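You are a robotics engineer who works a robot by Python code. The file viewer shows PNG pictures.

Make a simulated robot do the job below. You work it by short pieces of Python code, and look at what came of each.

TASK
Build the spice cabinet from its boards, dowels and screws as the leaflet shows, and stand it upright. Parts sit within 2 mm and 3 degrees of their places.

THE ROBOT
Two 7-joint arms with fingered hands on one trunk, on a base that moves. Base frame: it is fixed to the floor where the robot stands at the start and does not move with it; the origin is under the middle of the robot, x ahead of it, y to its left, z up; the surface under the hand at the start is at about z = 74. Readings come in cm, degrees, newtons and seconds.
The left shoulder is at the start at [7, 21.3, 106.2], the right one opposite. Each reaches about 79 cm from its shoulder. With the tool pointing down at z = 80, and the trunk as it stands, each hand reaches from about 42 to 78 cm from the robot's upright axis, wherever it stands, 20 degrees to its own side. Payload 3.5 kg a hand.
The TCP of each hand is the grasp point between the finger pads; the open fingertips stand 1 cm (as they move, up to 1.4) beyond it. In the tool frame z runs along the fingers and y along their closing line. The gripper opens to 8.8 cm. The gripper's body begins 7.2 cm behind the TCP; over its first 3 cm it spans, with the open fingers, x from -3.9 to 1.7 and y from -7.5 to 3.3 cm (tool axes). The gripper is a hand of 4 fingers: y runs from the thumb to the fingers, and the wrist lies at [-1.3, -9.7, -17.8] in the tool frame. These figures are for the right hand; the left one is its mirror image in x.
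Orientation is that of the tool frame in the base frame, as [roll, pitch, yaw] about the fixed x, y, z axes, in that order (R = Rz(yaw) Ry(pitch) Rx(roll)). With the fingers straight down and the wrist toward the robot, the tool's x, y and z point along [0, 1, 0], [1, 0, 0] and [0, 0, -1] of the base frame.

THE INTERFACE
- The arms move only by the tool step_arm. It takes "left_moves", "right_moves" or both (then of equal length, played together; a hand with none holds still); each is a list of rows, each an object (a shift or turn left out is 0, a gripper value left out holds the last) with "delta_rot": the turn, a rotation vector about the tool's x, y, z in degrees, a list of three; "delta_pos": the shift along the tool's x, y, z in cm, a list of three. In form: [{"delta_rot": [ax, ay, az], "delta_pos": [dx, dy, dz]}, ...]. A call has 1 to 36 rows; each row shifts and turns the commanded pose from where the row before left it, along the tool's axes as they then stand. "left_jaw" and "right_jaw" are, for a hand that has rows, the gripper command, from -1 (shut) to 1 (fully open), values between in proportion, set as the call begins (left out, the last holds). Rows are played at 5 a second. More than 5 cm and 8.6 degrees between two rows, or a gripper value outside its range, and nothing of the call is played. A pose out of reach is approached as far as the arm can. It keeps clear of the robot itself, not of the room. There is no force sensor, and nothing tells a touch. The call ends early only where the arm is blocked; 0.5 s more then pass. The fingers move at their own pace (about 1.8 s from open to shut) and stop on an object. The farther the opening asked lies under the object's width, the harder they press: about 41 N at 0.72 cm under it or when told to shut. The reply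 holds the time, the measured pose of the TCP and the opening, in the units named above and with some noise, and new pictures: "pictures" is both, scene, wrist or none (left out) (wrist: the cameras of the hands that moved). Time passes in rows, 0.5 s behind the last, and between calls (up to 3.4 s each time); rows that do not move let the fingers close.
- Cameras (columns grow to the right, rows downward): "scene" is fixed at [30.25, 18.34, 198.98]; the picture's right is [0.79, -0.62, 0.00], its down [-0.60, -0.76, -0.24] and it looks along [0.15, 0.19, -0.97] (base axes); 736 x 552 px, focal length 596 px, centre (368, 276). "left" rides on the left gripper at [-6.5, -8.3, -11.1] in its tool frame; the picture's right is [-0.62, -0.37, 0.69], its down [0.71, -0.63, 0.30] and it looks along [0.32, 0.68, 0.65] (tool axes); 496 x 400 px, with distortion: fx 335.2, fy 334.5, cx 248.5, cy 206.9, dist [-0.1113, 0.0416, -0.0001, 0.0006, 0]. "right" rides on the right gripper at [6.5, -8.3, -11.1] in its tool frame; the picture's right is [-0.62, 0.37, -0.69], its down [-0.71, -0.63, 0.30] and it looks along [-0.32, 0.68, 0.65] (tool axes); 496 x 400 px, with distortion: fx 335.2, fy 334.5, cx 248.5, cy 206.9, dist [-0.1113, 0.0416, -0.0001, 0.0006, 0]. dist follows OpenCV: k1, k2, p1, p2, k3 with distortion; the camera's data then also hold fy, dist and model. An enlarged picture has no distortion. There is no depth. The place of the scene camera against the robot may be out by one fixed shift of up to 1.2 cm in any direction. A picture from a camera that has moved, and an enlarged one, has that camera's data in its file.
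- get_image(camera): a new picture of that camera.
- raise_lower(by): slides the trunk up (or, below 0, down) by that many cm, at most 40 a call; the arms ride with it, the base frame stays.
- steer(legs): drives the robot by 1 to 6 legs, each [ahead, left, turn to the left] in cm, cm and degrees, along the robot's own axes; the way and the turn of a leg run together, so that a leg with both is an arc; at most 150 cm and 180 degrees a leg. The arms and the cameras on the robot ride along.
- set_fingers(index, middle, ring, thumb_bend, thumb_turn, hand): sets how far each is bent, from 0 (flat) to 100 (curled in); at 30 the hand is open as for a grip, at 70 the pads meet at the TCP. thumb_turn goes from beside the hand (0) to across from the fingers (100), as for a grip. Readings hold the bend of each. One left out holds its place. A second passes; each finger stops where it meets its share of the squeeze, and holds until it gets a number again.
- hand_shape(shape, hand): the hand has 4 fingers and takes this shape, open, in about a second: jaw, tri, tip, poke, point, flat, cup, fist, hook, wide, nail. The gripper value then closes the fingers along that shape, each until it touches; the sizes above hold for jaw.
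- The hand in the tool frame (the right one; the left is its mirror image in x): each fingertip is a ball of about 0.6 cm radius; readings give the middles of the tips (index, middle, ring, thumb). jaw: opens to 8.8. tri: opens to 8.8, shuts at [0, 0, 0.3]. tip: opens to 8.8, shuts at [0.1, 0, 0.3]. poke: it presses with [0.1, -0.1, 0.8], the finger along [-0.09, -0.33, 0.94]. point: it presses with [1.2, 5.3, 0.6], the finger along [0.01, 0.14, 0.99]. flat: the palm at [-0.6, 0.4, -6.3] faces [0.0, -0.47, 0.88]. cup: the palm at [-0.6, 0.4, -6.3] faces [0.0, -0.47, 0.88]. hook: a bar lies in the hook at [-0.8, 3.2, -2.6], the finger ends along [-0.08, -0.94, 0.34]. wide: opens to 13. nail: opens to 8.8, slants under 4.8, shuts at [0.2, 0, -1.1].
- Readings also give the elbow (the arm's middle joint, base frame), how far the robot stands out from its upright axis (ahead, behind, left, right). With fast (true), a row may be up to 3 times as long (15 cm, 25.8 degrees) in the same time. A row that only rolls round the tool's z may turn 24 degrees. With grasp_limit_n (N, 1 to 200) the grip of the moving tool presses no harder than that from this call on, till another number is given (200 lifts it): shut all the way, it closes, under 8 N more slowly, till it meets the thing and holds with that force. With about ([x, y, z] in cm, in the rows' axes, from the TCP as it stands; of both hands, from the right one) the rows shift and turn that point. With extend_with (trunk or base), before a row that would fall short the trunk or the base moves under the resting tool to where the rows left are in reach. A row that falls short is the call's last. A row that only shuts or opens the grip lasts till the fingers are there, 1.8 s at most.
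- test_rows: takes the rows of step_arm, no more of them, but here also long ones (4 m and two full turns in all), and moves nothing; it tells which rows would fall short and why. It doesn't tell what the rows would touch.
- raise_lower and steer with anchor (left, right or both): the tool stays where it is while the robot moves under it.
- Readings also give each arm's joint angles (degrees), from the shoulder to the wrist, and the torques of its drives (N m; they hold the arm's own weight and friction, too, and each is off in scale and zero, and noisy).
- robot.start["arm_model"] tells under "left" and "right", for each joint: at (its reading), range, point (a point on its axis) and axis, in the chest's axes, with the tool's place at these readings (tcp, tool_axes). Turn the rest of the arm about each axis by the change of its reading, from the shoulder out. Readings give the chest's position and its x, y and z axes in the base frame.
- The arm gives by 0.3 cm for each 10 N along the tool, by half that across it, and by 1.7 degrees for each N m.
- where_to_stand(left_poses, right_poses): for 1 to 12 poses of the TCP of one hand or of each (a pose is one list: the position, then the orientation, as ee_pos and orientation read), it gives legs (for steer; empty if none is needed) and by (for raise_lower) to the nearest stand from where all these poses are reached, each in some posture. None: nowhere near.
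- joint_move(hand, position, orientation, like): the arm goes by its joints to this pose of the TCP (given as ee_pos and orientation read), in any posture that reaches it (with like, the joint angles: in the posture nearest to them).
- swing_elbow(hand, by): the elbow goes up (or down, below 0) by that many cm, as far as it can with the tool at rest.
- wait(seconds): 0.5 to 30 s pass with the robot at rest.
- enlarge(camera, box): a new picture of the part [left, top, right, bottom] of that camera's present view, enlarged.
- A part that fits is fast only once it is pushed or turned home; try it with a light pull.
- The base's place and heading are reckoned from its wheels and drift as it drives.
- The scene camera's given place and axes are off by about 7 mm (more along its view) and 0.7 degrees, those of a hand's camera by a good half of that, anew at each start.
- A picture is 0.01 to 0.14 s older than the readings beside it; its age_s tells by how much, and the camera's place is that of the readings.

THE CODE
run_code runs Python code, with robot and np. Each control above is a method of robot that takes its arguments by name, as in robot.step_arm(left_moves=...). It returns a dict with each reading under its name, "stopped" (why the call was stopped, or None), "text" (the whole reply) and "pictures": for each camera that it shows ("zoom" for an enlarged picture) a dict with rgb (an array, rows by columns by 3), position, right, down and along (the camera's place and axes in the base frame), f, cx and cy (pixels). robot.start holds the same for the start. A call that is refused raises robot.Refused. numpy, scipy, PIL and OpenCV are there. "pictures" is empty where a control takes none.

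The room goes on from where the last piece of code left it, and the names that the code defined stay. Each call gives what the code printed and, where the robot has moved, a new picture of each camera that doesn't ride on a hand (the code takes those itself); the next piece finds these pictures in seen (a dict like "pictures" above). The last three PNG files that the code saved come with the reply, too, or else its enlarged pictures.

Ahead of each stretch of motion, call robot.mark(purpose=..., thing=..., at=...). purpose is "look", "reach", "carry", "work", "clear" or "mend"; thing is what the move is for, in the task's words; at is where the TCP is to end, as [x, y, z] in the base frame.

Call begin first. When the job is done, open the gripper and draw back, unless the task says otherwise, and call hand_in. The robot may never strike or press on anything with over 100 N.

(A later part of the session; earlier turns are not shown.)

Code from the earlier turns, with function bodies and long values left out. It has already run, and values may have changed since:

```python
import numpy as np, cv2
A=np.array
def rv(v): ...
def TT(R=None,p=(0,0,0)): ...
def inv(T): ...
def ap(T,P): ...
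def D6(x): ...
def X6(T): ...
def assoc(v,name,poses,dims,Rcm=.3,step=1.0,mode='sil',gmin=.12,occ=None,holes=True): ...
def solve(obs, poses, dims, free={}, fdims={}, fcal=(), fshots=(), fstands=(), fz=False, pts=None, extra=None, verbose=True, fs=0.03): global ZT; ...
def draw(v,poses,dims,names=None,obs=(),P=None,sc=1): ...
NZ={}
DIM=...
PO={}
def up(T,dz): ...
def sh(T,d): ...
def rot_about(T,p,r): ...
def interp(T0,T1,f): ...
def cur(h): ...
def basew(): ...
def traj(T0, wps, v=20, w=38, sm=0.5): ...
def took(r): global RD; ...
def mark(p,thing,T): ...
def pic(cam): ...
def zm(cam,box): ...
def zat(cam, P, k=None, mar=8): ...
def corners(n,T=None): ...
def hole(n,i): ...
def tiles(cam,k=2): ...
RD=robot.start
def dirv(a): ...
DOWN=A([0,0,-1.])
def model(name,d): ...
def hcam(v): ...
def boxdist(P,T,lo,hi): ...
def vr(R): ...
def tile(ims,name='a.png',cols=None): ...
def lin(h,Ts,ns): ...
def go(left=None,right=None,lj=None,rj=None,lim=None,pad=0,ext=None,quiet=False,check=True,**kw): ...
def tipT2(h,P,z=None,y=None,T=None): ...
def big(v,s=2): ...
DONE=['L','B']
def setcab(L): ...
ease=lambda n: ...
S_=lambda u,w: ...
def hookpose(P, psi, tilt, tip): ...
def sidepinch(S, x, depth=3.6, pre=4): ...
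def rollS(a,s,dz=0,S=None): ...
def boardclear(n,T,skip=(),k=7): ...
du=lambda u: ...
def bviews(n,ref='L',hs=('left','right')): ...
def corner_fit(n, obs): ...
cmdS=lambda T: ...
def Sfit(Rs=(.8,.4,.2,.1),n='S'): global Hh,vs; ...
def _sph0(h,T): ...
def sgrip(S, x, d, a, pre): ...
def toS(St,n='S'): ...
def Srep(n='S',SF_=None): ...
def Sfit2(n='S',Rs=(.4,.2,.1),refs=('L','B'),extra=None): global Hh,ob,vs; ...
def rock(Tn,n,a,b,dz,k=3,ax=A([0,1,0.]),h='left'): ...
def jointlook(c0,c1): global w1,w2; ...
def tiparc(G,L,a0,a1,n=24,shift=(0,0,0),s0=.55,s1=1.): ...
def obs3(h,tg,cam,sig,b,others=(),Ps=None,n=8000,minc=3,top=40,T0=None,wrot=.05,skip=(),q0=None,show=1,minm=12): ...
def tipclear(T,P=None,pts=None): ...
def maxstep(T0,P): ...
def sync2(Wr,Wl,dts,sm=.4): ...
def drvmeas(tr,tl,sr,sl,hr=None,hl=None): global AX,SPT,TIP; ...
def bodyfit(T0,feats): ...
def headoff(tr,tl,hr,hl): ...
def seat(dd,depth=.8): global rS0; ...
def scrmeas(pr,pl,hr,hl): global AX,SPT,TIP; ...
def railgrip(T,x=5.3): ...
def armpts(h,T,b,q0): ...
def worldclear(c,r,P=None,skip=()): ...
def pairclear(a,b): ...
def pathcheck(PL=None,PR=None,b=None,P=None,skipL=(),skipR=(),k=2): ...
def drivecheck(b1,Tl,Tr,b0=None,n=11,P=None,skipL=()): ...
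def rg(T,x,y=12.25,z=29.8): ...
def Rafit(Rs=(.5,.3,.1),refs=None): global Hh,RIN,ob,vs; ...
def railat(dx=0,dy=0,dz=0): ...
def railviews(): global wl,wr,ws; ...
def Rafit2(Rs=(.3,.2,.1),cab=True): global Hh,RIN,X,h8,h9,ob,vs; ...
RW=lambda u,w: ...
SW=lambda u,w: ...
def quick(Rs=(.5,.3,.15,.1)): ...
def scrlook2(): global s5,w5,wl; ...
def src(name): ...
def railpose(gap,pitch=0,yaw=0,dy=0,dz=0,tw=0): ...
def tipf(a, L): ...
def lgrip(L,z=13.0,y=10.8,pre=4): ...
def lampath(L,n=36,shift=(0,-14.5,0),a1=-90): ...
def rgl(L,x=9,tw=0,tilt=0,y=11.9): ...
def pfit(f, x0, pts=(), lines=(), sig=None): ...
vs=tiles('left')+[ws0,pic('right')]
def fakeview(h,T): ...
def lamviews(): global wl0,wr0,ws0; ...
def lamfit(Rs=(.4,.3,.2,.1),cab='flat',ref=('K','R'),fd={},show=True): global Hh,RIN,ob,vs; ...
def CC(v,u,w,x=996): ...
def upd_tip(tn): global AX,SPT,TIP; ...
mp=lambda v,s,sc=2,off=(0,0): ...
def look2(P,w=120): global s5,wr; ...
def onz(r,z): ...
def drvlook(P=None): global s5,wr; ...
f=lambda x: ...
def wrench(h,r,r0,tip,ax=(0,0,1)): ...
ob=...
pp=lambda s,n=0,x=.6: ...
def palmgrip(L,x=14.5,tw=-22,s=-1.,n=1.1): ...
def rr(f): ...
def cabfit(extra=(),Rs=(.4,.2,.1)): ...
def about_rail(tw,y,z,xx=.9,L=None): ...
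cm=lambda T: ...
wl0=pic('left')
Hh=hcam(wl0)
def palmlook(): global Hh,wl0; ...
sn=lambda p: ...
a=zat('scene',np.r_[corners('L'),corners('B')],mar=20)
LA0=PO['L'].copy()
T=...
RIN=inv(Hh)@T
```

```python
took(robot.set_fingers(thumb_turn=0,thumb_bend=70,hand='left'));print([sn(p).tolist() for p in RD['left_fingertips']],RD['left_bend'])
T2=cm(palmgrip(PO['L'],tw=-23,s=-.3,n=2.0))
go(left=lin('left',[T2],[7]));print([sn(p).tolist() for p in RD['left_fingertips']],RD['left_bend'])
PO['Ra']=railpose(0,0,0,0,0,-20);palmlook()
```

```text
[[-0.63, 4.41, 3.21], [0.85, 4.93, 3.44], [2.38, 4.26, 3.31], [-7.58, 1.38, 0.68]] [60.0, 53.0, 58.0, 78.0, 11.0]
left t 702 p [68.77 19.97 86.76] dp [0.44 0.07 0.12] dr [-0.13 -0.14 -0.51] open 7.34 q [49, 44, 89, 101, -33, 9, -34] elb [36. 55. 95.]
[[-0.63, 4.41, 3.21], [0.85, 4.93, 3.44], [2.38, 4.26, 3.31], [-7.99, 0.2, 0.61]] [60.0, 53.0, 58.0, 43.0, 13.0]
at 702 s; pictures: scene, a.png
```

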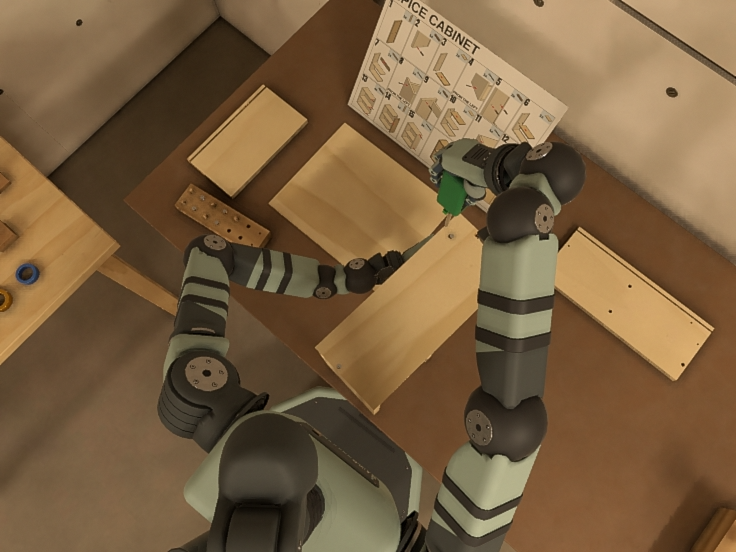

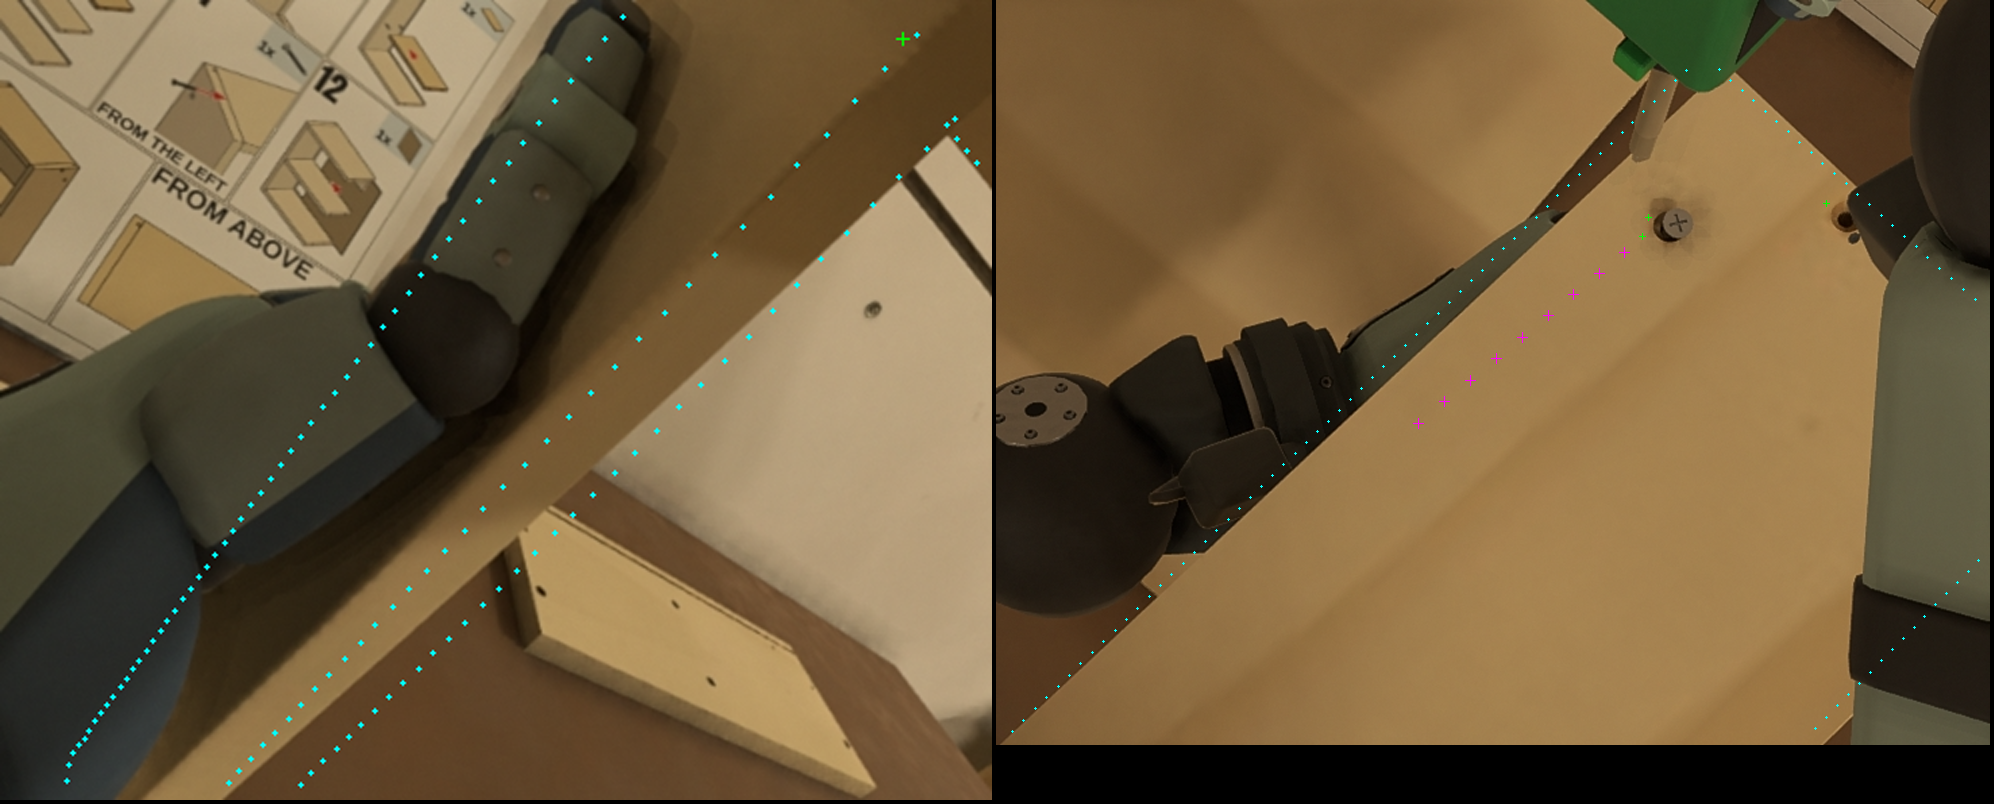

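```python
took(robot.set_fingers(index=100,middle=100,ring=100,hand='left'));print([sn(p).tolist() for p in RD['left_fingertips']],RD['left_bend'])
took(robot.wait(seconds=1.0));print([sn(p).tolist() for p in RD['left_fingertips']],RD['left_bend'],RD['left_opening'])
palmlook()
```

```text
[[-0.45, -0.03, 2.42], [0.82, -0.11, 2.85], [1.99, -0.21, 2.21], [-8.14, -0.08, 0.78]] [95.0, 93.0, 94.0, 41.0, 13.0]
[[-0.37, -0.15, 1.91], [0.85, -0.06, 1.68], [2.12, -1.01, 1.64], [-8.21, -0.22, -0.79]] [99.0, 100.0, 100.0, 40.0, 0.0] 6.71
at 704 s; pictures: scene, a.png
```

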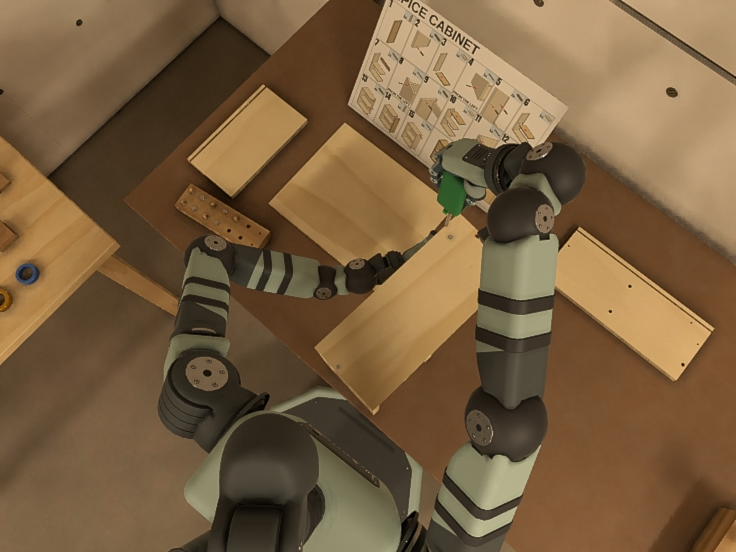

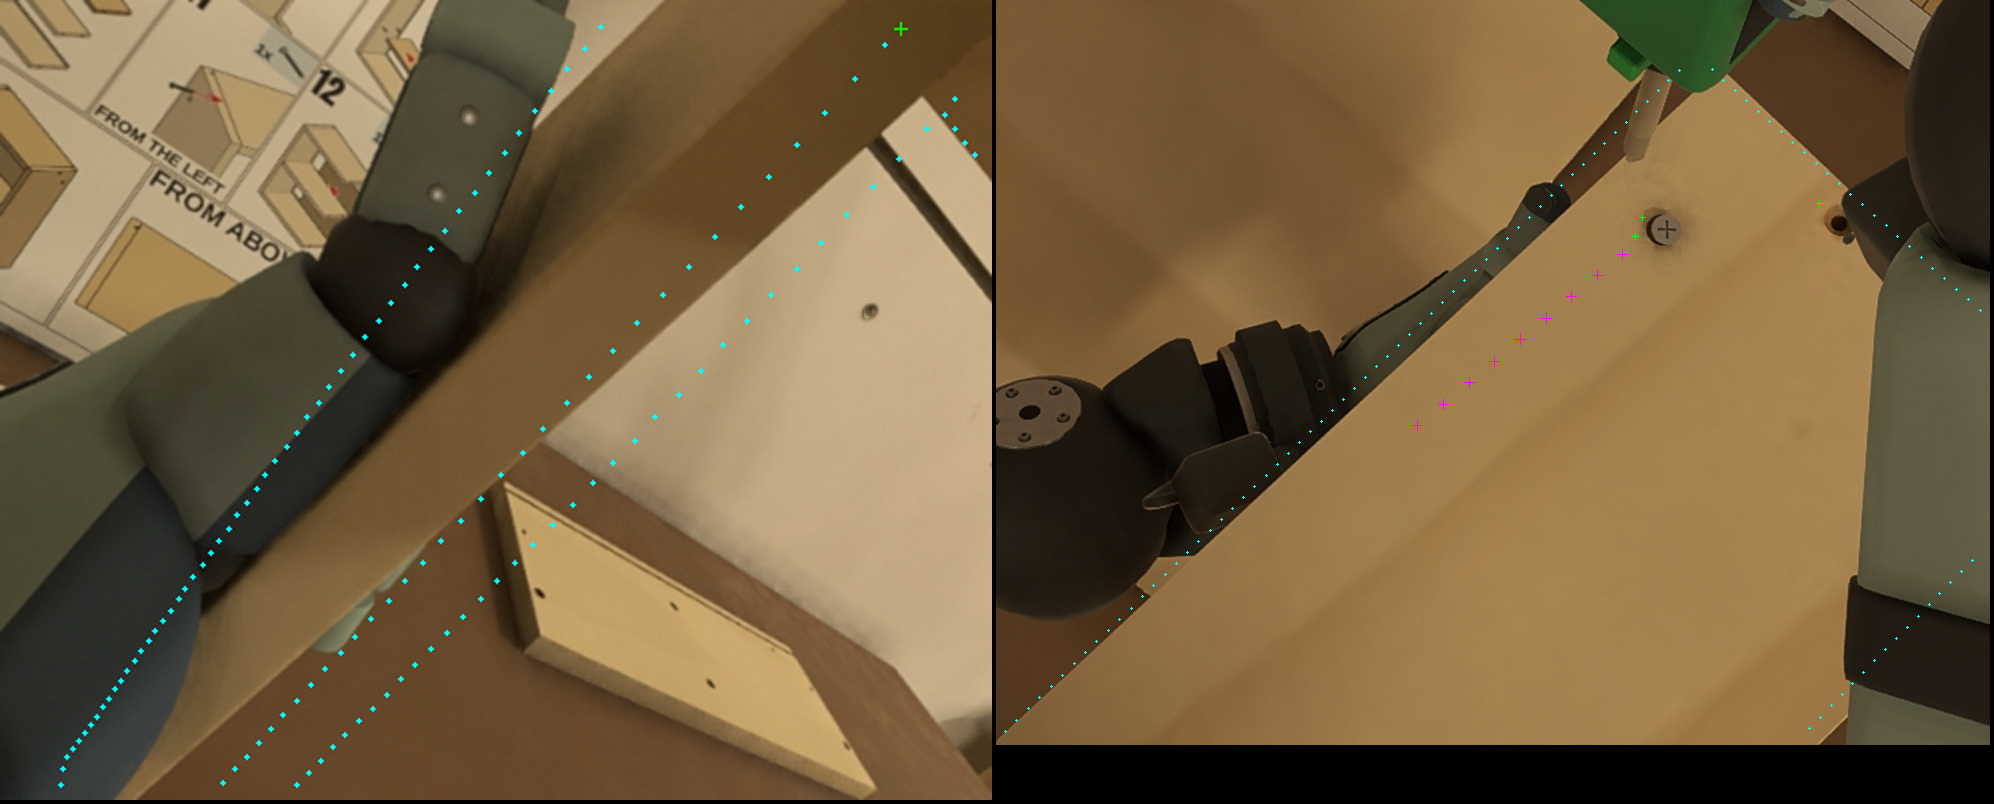

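```python
setcab(TT(None,[36.5,21,0])@TT(rv([0,0,-1.1]))@TT(None,[-36.5,-21,0])@PO['L']);cabfit(Rs=(.3,.15,.1))
x,T=pfit(lambda x:railpose(*x),[0.,0,0,0,0,0],
  lines=[(wl0,2,(665,5),[1.5,12.62,32.3],[26,12.62,32.3]),(wl0,2,(537,122),[1.5,12.62,32.3],[26,12.62,32.3]),(wl0,2,(915,103),[1.5,11.28,27.3],[26,11.28,27.3]),(wl0,2,(148,793),[1.5,11.28,27.3],[26,11.28,27.3]),(wl0,2,(255,560),[1.5,12.62,27.3],[26,12.62,27.3])],sig=[.02,10,10,.05,.05,60])
PO['Ra']=T;RIN=inv(Hh)@T;print([sn(p).tolist() for p in ap(RIN,[[14.5,y,z] for y in (12.62,11.28) for z in (27.3,32.3)])])
z1=zm('left',[248,0,496,200]);z2=zm('left',[0,200,248,400])
tile([big(draw(z1,PO,DIM,['Ra']+DONE)),big(draw(z2,PO,DIM,['Ra']))],'a.png')
```

```text
cab moved [ 0.    0.22 -0.06  0.43  0.    0.  ]
[-0.    9.52  6.67  0.04  0.01 -7.82] res 0.05
[[-0.02, -4.37, 0.37], [0.48, 0.49, -0.62], [0.23, -4.13, 1.66], [0.73, 0.73, 0.67]]
at 704 s; pictures: a.png
```

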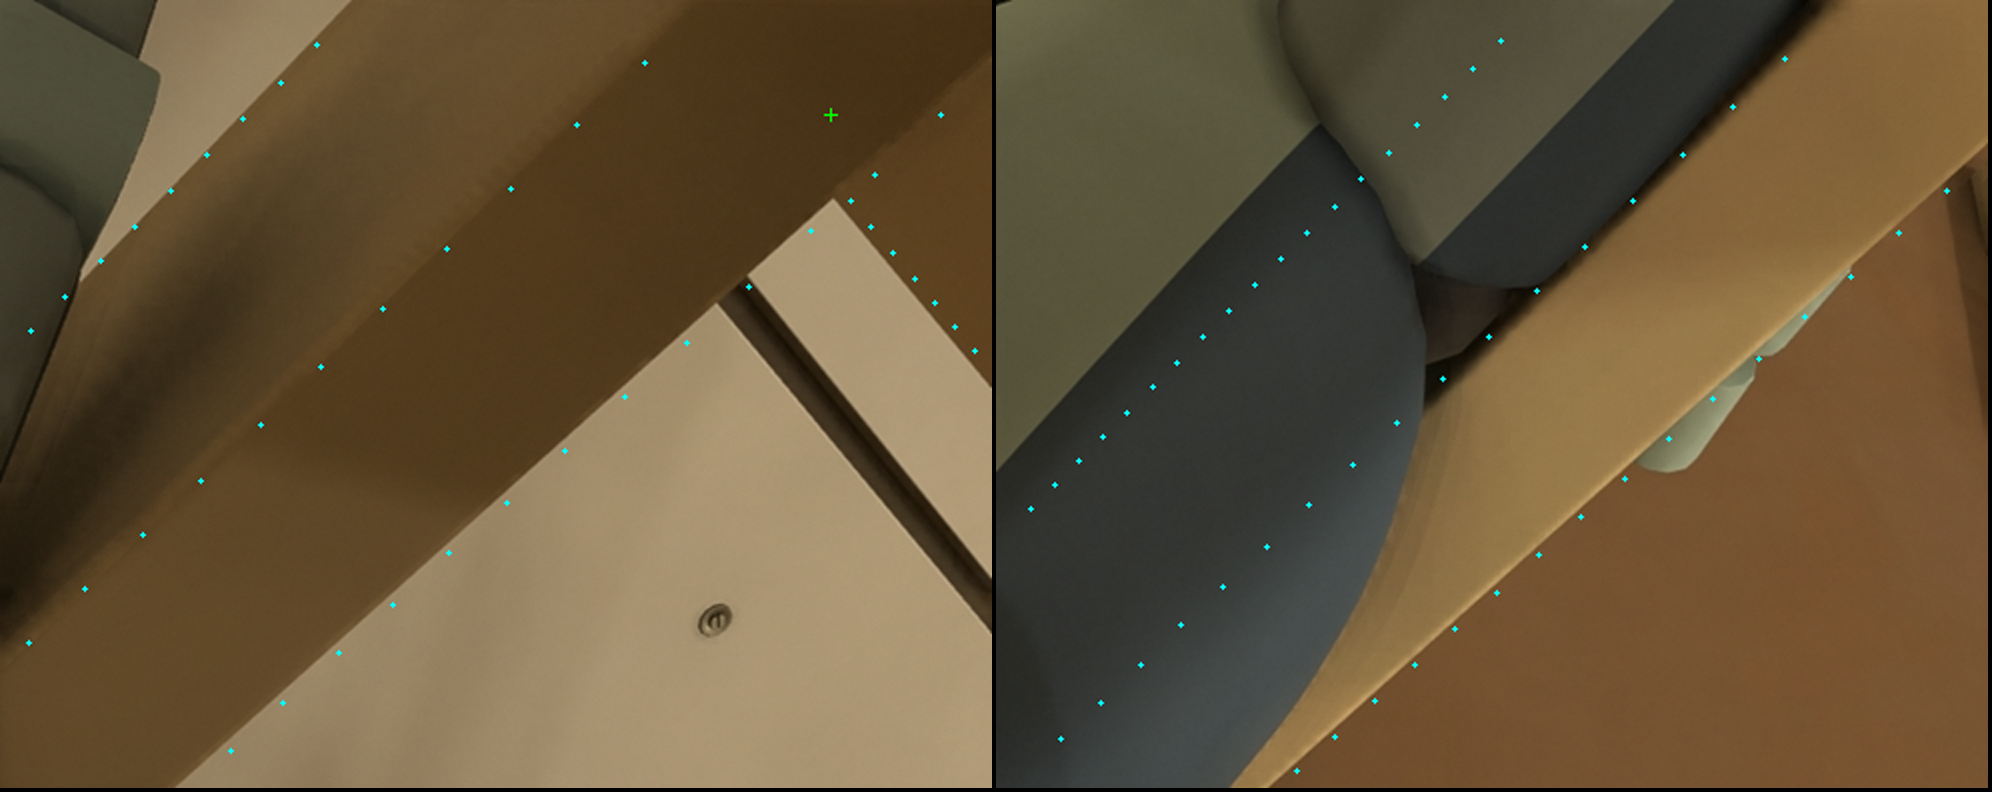

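```python
def railfit(Rs=(.15,.1,.06),show=True,ref=('R',)):
    global vs,Hh,RIN,ob
    vs=tiles('left');ok=lambda o:True
    for Rc in Rs:
        ob=sum([assoc(v,k,PO,DIM,Rc,mode='sil' if k not in('L','Ra') else 'all',step=.25,gmin=.08) for k in ['Ra','L']+list(ref) for v in vs],[])
        ex=lambda d,P,cal,pp_:list((ap(inv(P['L'])@P['Ra'],[1.5,11.95,29.8])-[1.5,11.95,29.8])/[.03,.01,.01])
        solve(ob,PO,DIM,{'Ra':'6'},fshots=[vs[0]['shot']],fs=max(Rc/5,.015),verbose=Rc==Rs[-1],extra=ex)
    Hh=hcam(vs[0]);RIN=inv(Hh)@PO['Ra']
    d=inv(PO['L'])@PO['Ra'];print('top off',(ap(d,[1.5,11.95,29.8])-[1.5,11.95,29.8]).round(2),'foot off',(ap(d,[26.5,11.95,29.8])-[26.5,11.95,29.8]).round(2),'rot',vr(d[:3,:3]).round(2),'sd',solve.sd[('b','Ra')].round(2),'shot',NZ[vs[0]['shot']].round(2))
    print('corners',[sn(p).tolist() for p in ap(RIN,[[14.5,y,z] for y in (12.62,11.28) for z in (27.3,32.3)])],'tips',ap(inv(RIN),RD['left_fingertips']).round(2).tolist())
    if show: tile([big(draw(vs[1],PO,DIM,['Ra']+DONE,obs=ob)),big(draw(vs[2],PO,DIM,['Ra'],obs=ob))],'a.png')
railfit()
```

```text
edges 722 med 0.005 p90 0.033 | pts 4 med 0.009 max 0.017
top off [-0.  0.  0.] foot off [-0.27  3.38 -1.38] rot [-5.38  2.81  7.92] sd [0.12 0.07 0.03 0.33 0.52 0.47] shot [-0.09 -0.01  0.06  0.03 -0.07 -0.09]
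corners [[0.35, -3.61, 0.56], [0.6, 1.31, -0.2], [0.54, -3.42, 1.87], [0.79, 1.51, 1.11]] tips [[13.36, 10.9, 30.48], [14.59, 10.93, 30.66], [15.92, 10.93, 29.79], [5.98, 14.7, 30.44]]
at 704 s; pictures: a.png
```

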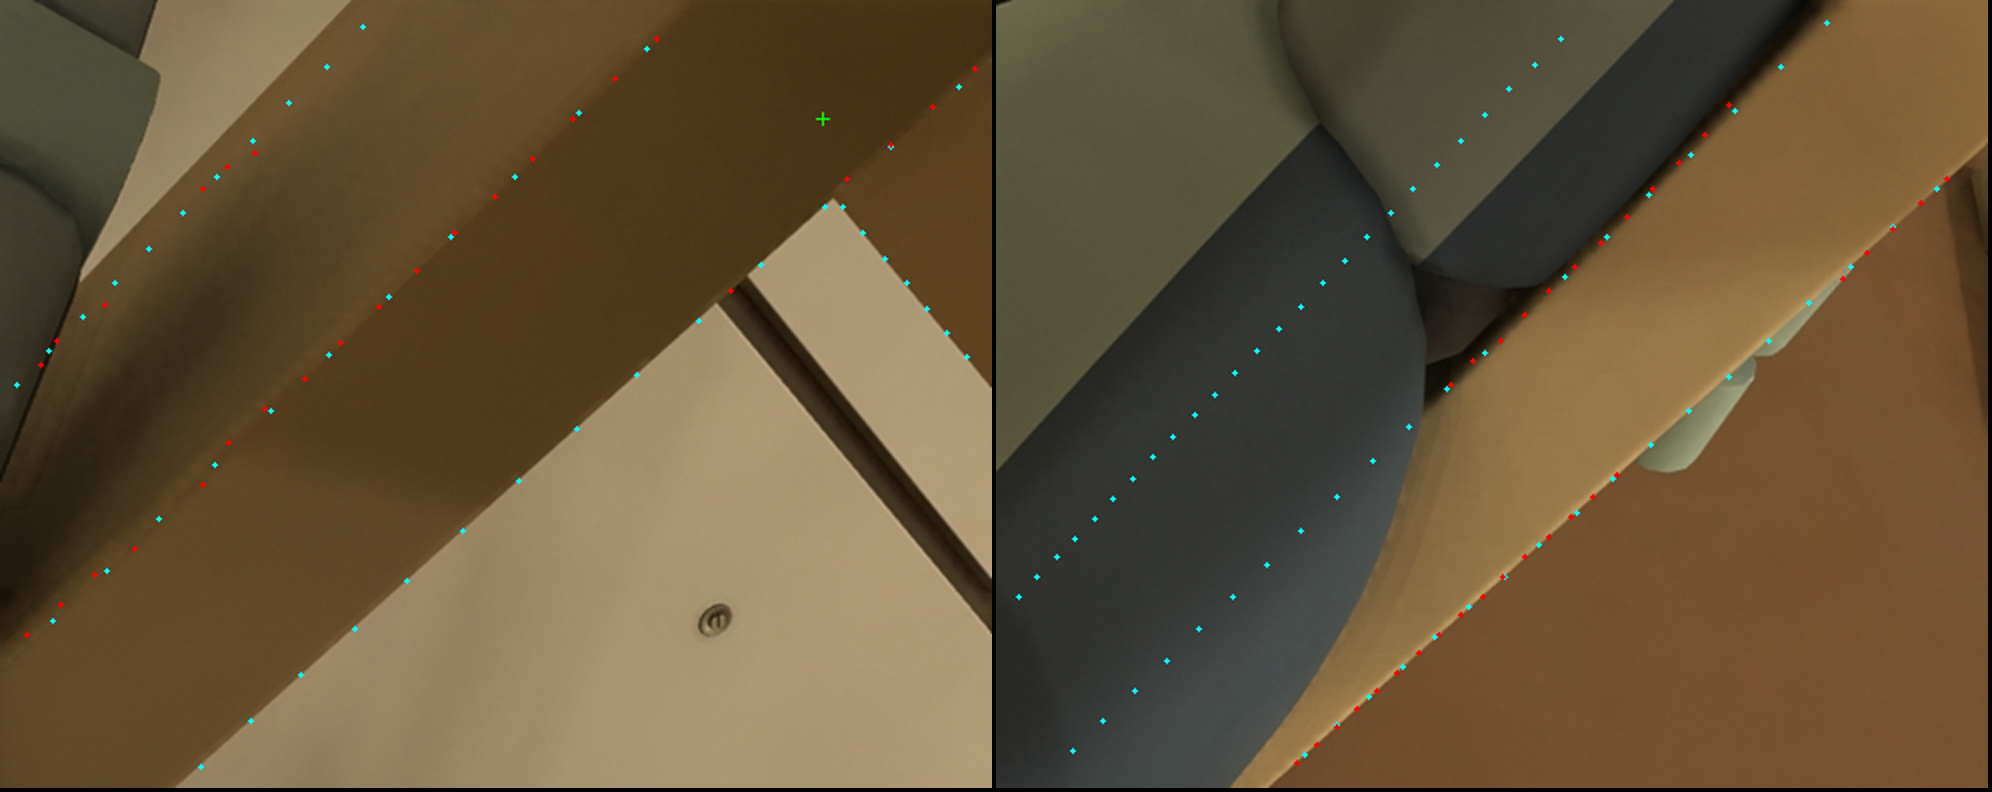

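```python
def railfit(Rs=(.15,.1,.06),show=True,ref=('R',),foot=False):
    global vs,Hh,RIN,ob
    vs=tiles('left')
    for v in vs: v['anybg']=True
    if foot:
        vs+=[zm('right',[0,0,248,200]),zm('right',[0,120,186,270]),zm('right',[150,50,336,200]),zat('right',ap(PO['Ra'],[23,11.2,29.8]),k=5),zat('scene',np.r_[corners('L'),corners('B')],mar=20),zat('scene',ap(PO['L'],[0,10,32]),k=5)]
    for Rc in Rs:
        ob=sum([assoc(v,k,PO,DIM,Rc,mode='sil' if k not in('L','Ra') else 'all',step=.25,gmin=.1) for k in ['Ra']+DONE+list(ref) for v in vs],[])
        ex=lambda d,P,cal,pp_:list((ap(inv(P['L'])@P['Ra'],[1.5,11.95,29.8])-[1.5,11.95,29.8])/[.03,.02,.02])
        solve(ob,PO,DIM,{'Ra':'6',**({tuple(DONE):[0,1,5]} if foot else {})},fshots=[vs[0]['shot']]+([vs[4]['shot']] if foot else []),fs=max(Rc/5,.015),verbose=Rc==Rs[-1],extra=ex)
    Hh=hcam(vs[0]);RIN=inv(Hh)@PO['Ra']
    d=inv(PO['L'])@PO['Ra'];print('top off',(ap(d,[1.5,11.95,29.8])-[1.5,11.95,29.8]).round(2),'foot off',(ap(d,[26.5,11.95,29.8])-[26.5,11.95,29.8]).round(2),'rot',vr(d[:3,:3]).round(2),'sd',solve.sd[('b','Ra')].round(2),'shot',NZ[vs[0]['shot']].round(2))
    print('corners',[sn(p).tolist() for p in ap(RIN,[[14.5,y,z] for y in (12.62,11.28) for z in (27.3,32.3)])],'tips',ap(inv(RIN),RD['left_fingertips']).round(2).tolist())
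    if show:
        tile([big(draw(vs[1],PO,DIM,['Ra']+DONE,obs=ob)),big(draw(vs[2],PO,DIM,['Ra'],obs=ob))],'a.png')
        if foot: tile([big(draw(vs[7],PO,DIM,['Ra','K'])),big(draw(vs[6],PO,DIM,['Ra','L']))],'b.png')
x,T=pfit(lambda x:railpose(*x),[0.,8,4,0,0,-6],
  lines=[(z1,2,(350,0),[1.5,12.62,32.3],[26,12.62,32.3]),(z1,2,(82,278),[1.5,12.62,32.3],[26,12.62,32.3]),(z1,2,(833,199),[1.5,11.28,27.3],[26,11.28,27.3]),(z1,2,(177,787),[1.5,11.28,27.3],[26,11.28,27.3]),(z2,2,(274,787),[1.5,11.28,27.3],[26,11.28,27.3]),(z1,2,(690,5),[1.5,12.62,27.3],[26,12.62,27.3]),(z2,2,(435,405),[1.5,12.62,27.3],[26,12.62,27.3])],sig=[.02,10,10,.05,.05,60])
PO['Ra']=T;railfit(Rs=(.1,.06))
```

```text
[-0.    8.59  4.88  0.07  0.02 -8.03] res 0.07
edges 766 med 0.005 p90 0.033 | pts 4 med 0.010 max 0.020
top off [-0.    0.02  0.01] foot off [-0.47  4.01 -2.63] rot [-7.59  5.46  9.59] sd [0.11 0.06 0.04 0.32 0.51 0.29] shot [-0.09 -0.04  0.07 -0.01 -0.06 -0.07]
corners [[0.12, -4.25, 0.36], [0.57, 0.63, -0.62], [0.35, -4.01, 1.65], [0.81, 0.86, 0.68]] tips [[13.27, 10.47, 30.97], [14.5, 10.46, 31.2], [15.86, 10.45, 30.4], [6.03, 14.49, 30.71]]
at 704 s; pictures: a.png
```

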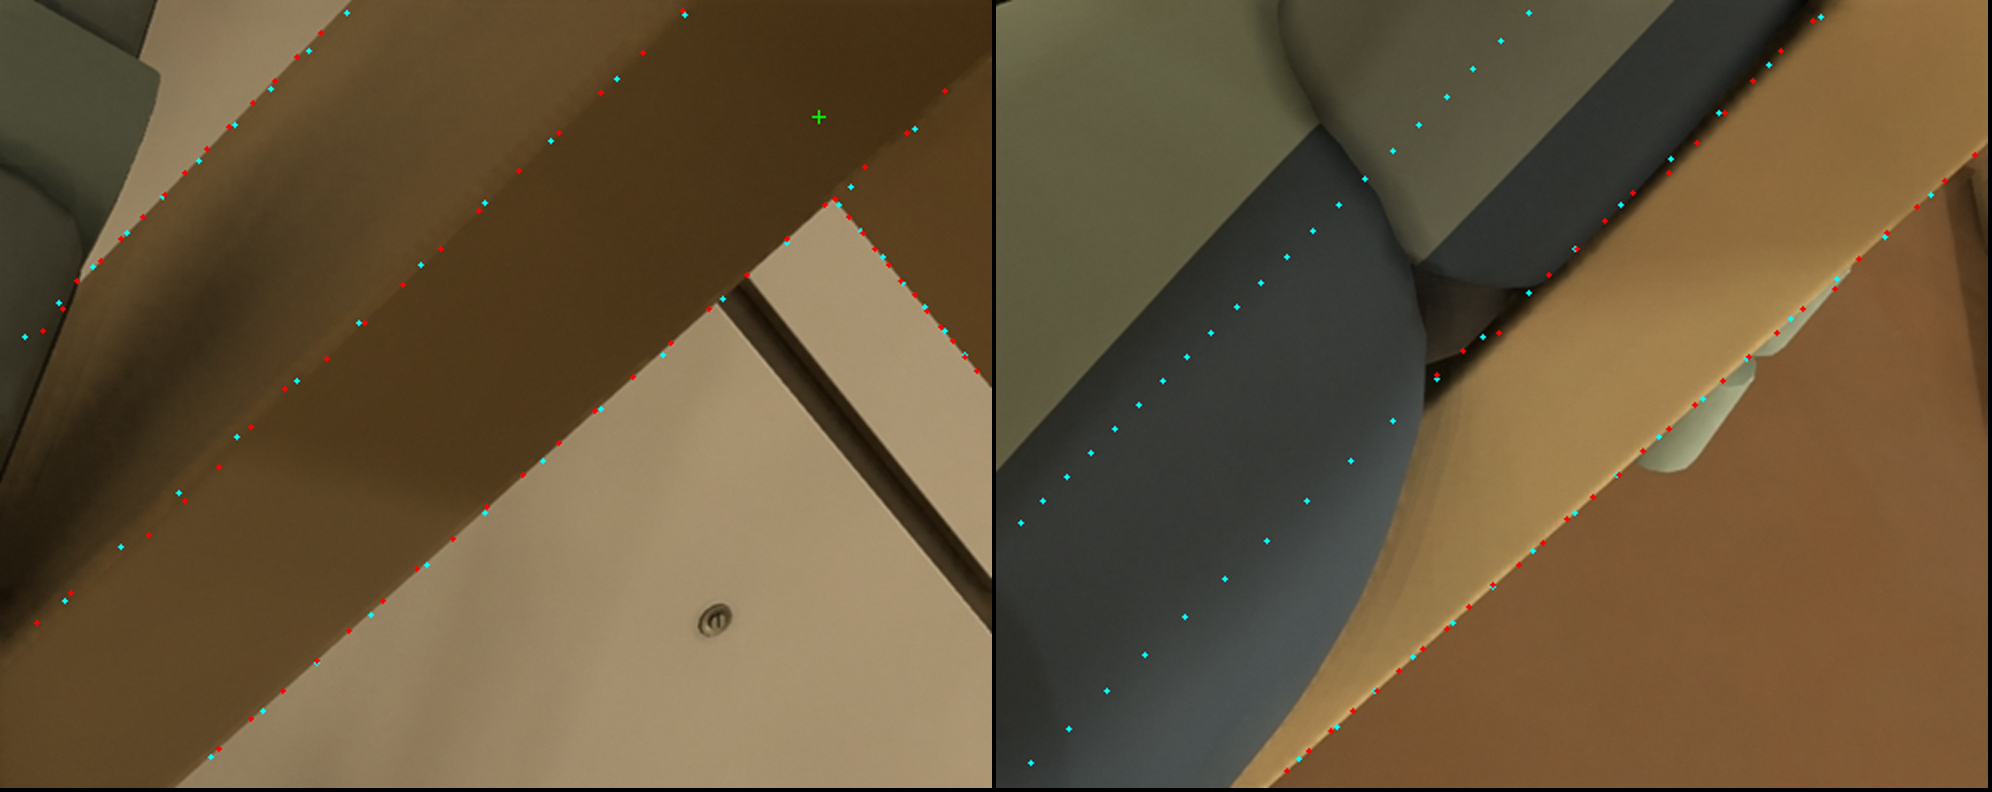

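```python
d=inv(PO['L'])@PO['Ra'];Ra0=PO['Ra'].copy();top=hole('L',8)
Ra1=TT(None,top)@TT(rv(PO['L'][:3,2]*-1.5))@TT(None,-top)@PO['L']
def rint(f): 
    R=interp(Ra0,Ra1,f)[:3,:3];return TT(R,top-R@A([1.5,11.95,29.8]))
PLx=[up(toS(rint(f),'Ra'),.2*np.sin(np.pi*min(1,f*1.02))**.5 if f<.98 else 0) for f in ease(13)]
Tr0=cur('right');Tr2=tipT2('right',[65,-2,93],DOWN,dirv(75))
PR=A(traj(Tr0,[sh(Tr0,[0,-6,1]),sh(up(Tr2,10),[0,8,0]),Tr2]));print(len(PR),[round(float(tipclear(T)),1) for T in PR])
a_=armpts('left',PLx[-1],basew(),RD['left_joint angles']);print(a_[2],a_[0][6].round(1),(boxdist(a_[0],PO['S'],model('S',DIM)['lo'],model('S',DIM)['hi'])-a_[1]).round(1),vr((inv(about_rail(0,0,0))@Ra1@inv(RIN))[:3,:3]).round(1))
```

```text
11 [0.0, 0.0, 0.2, 0.2, 0.8, 4.2, 6.7, 8.8, 9.3, 10.0, 10.5]
38.387700222440515 [55.5 31.8 82.6] [22.2 17.1 12.1  6.7 22.3 21.7  0.8  2.3  7.4  3.2 13.  18.1  9.8  9. ] [-17.3 -12.4   3.4]
at 704 s; pictures: none, as the robot has not moved
```

```python
mark('work','rail (set it square); right hand looks at its foot',PLx[-1])
go(left=A(PLx),right=PR,pad=1)
took(robot.set_fingers(thumb_turn=15,hand='left'));print([sn(p).tolist() for p in RD['left_fingertips']],RD['left_bend'])
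PO['Ra']=PO['L'].copy()
wl0=pic('left');wr0=zm('right',[0,50,310,300])
tile([big(draw(wl0,PO,DIM,['Ra']+DONE)),big(draw(wr0,PO,DIM,['Ra']+DONE))],'a.png')
```

```text
left t 708 p [68.98 17.04 87.91] dp [ 0.38 -0.15  0.09] dr [ 0.77  0.34 -0.76] open 6.75 q [47, 37, 90, 90, -37, -6, -27] elb [38. 51. 93.]
right t 708 p [ 64.66  -1.25 109.78] dp [0.48 0.4  0.17] dr [-0.07 -0.01  0.6 ] open 2.56 q [133, 46, 73, 88, 65, -46, -101] elb [ 41. -26. 125.]
[[-0.44, 0.04, 2.05], [0.81, -0.18, 1.82], [2.04, -0.63, 1.73], [-8.24, -0.1, 0.27]] [97.0, 99.0, 99.0, 43.0, 9.0]
at 709 s; pictures: scene, a.png
```

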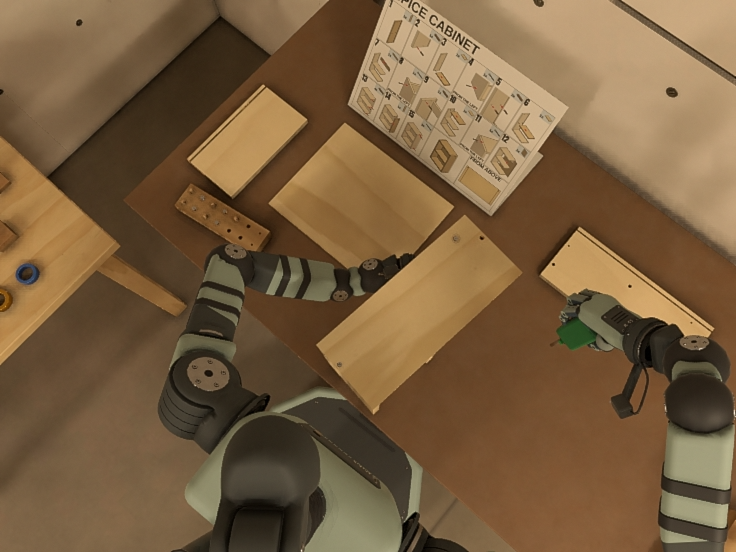

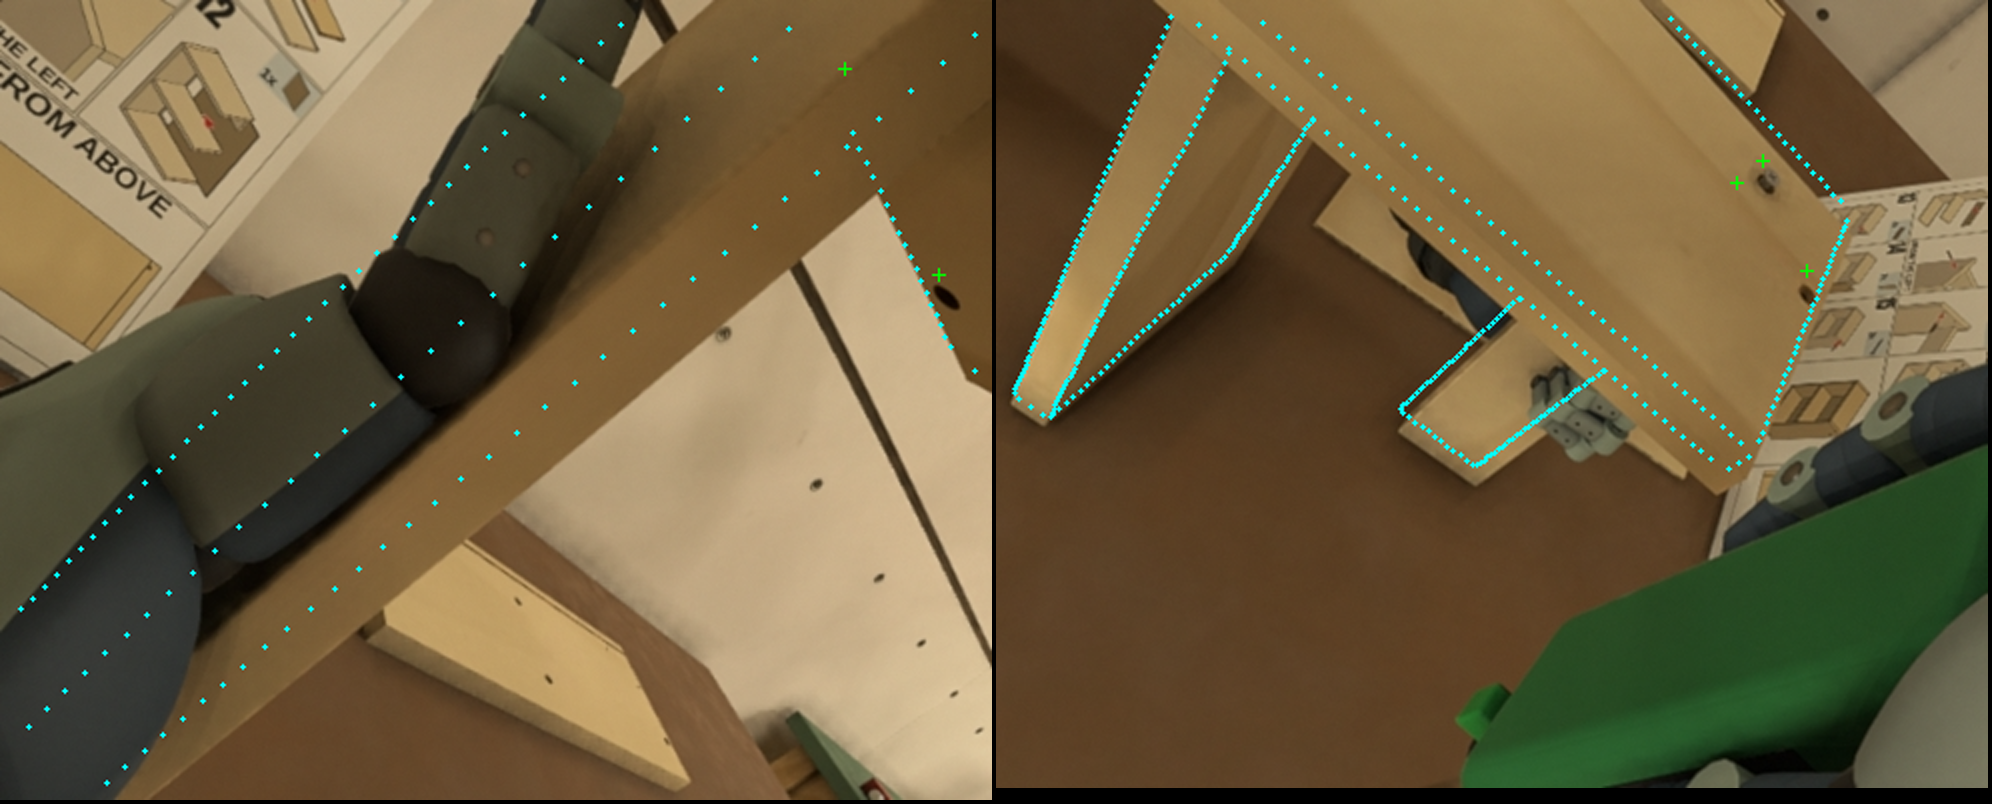

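```python
setcab(TT(None,[36.5,21,0])@TT(rv([0,0,-2.2]))@TT(None,[-36.5,-21,0])@PO['L']);cabfit(Rs=(.3,.15,.1))
x,T=pfit(lambda x:railpose(*x),[0.,0,0,0,0,0],pts=[(wr0,2,(1399-996,431),[26.5,11.28,27.3]),(wr0,2,(1476-996,486),[26.5,11.28,32.3])],
  lines=[(wl0,2,(718,3),[1.5,12.62,32.3],[26,12.62,32.3]),(wl0,2,(876,195),[1.5,11.28,27.3],[26,11.28,27.3]),(wl0,2,(152,797),[1.5,11.28,27.3],[26,11.28,27.3])],sig=[.02,10,10,.05,.05,60])
PO['Ra']=T;railfit(Rs=(.2,.1,.06),foot=True,ref=('R','K'))
```

```text
cab moved [ 0.    0.11 -0.07 -0.44 -0.   -0.  ]
[ 0.   -0.56 -1.36  0.01  0.01 -1.68] res 0.04
edges 2337 med 0.013 p90 0.071 | pts 4 med 0.004 max 0.012
top off [-0.01  0.    0.04] foot off [-0.01 -0.13  0.49] rot [-3.33 -1.02 -0.34] sd [0.01 0.01 0.03 0.06 0.07 0.22] shot [ 0.06 -0.03 -0.01 -0.16  0.12 -0.21]
corners [[0.47, -3.78, 0.76], [0.72, 1.08, -0.34], [0.73, -3.51, 2.04], [0.98, 1.35, 0.94]] tips [[13.03, 10.76, 30.7], [14.32, 10.79, 30.6], [15.58, 10.73, 30.25], [5.71, 13.99, 30.57]]
at 709 s; pictures: a.png, b.png
```

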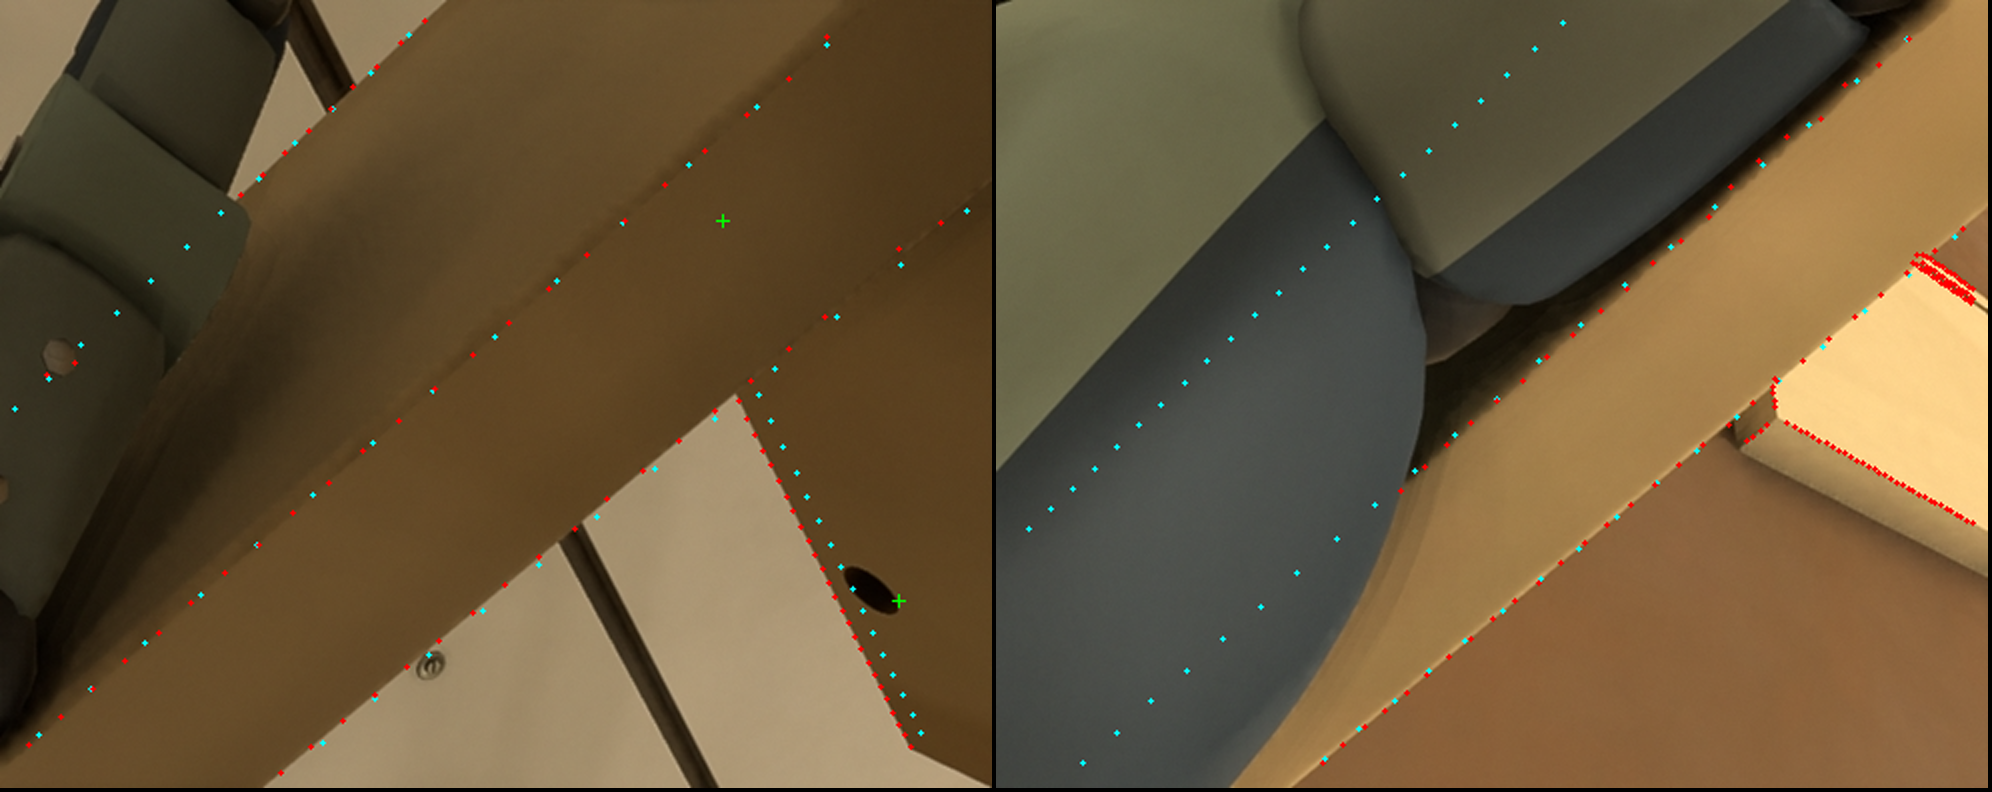

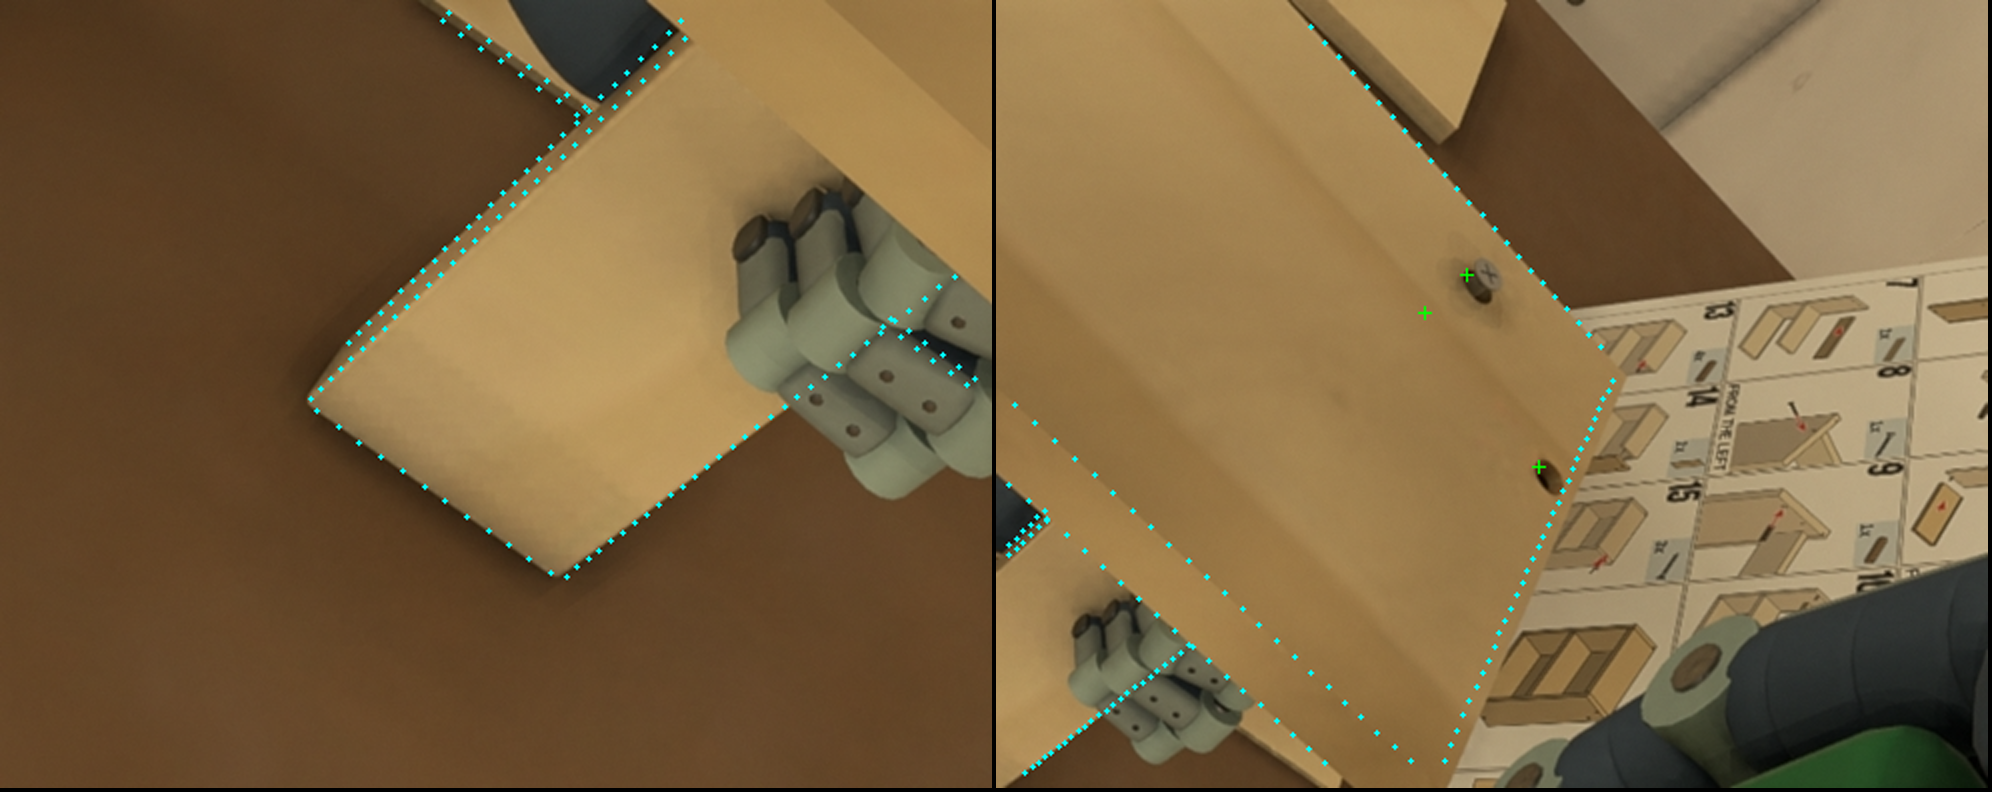

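```python
def cab6(vs,Rs=(.3,.15,.08),md='6',sh_=()):
    L0=PO['L'].copy()
    for Rc in Rs:
        ob=sum([assoc(v,k,PO,DIM,Rc,mode='all',step=.3) for k in DONE+['K','R'] for v in vs],[]);solve(ob,PO,DIM,{tuple(DONE):md},fshots=list({v['shot'] for v in vs if v['shot']}),fs=Rc/5,verbose=Rc==Rs[-1])
    print('cab moved',X6(inv(L0)@PO['L']).round(2),'X',PO['L'][:3,0].round(4),'feet z',np.r_[corners('B')[4:,2],corners('S')[4:,2]].round(2))
setcab(sh(PO['L'],PO['L'][:3,2]*.33))
sv=vs+[zat('scene',ap(PO['L'],[20,3,0]),k=6),zat('scene',ap(PO['L'],[0,10,0]),k=6)]
cab6(sv)
railfit(Rs=(.15,.1,.06),foot=True,ref=('R','K'))
```

```text
edges 2618 med 0.013 p90 0.059 | pts 15 med 0.008 max 0.086
cab moved [ 0.01 -0.02  0.06 -0.04  0.05  0.22] X [-4.e-04  4.e-03 -1.e+00] feet z [73.98 73.98 74.03 74.03 73.97 73.97 74.01 74.01]
edges 2867 med 0.009 p90 0.053 | pts 13 med 0.011 max 0.083
top off [-0.   -0.02 -0.02] foot off [-0.   -0.24  0.09] rot [-3.59 -0.24 -0.52] sd [0.01 0.01 0.03 0.06 0.04 0.16] shot [ 0.05  0.01 -0.05 -0.12  0.09 -0.26]
corners [[0.45, -3.66, 0.83], [0.77, 1.19, -0.31], [0.71, -3.38, 2.11], [1.02, 1.47, 0.97]] tips [[13.03, 10.83, 30.57], [14.32, 10.86, 30.48], [15.58, 10.8, 30.15], [5.71, 14.07, 30.36]]
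at 709 s; pictures: a.png, b.png
```

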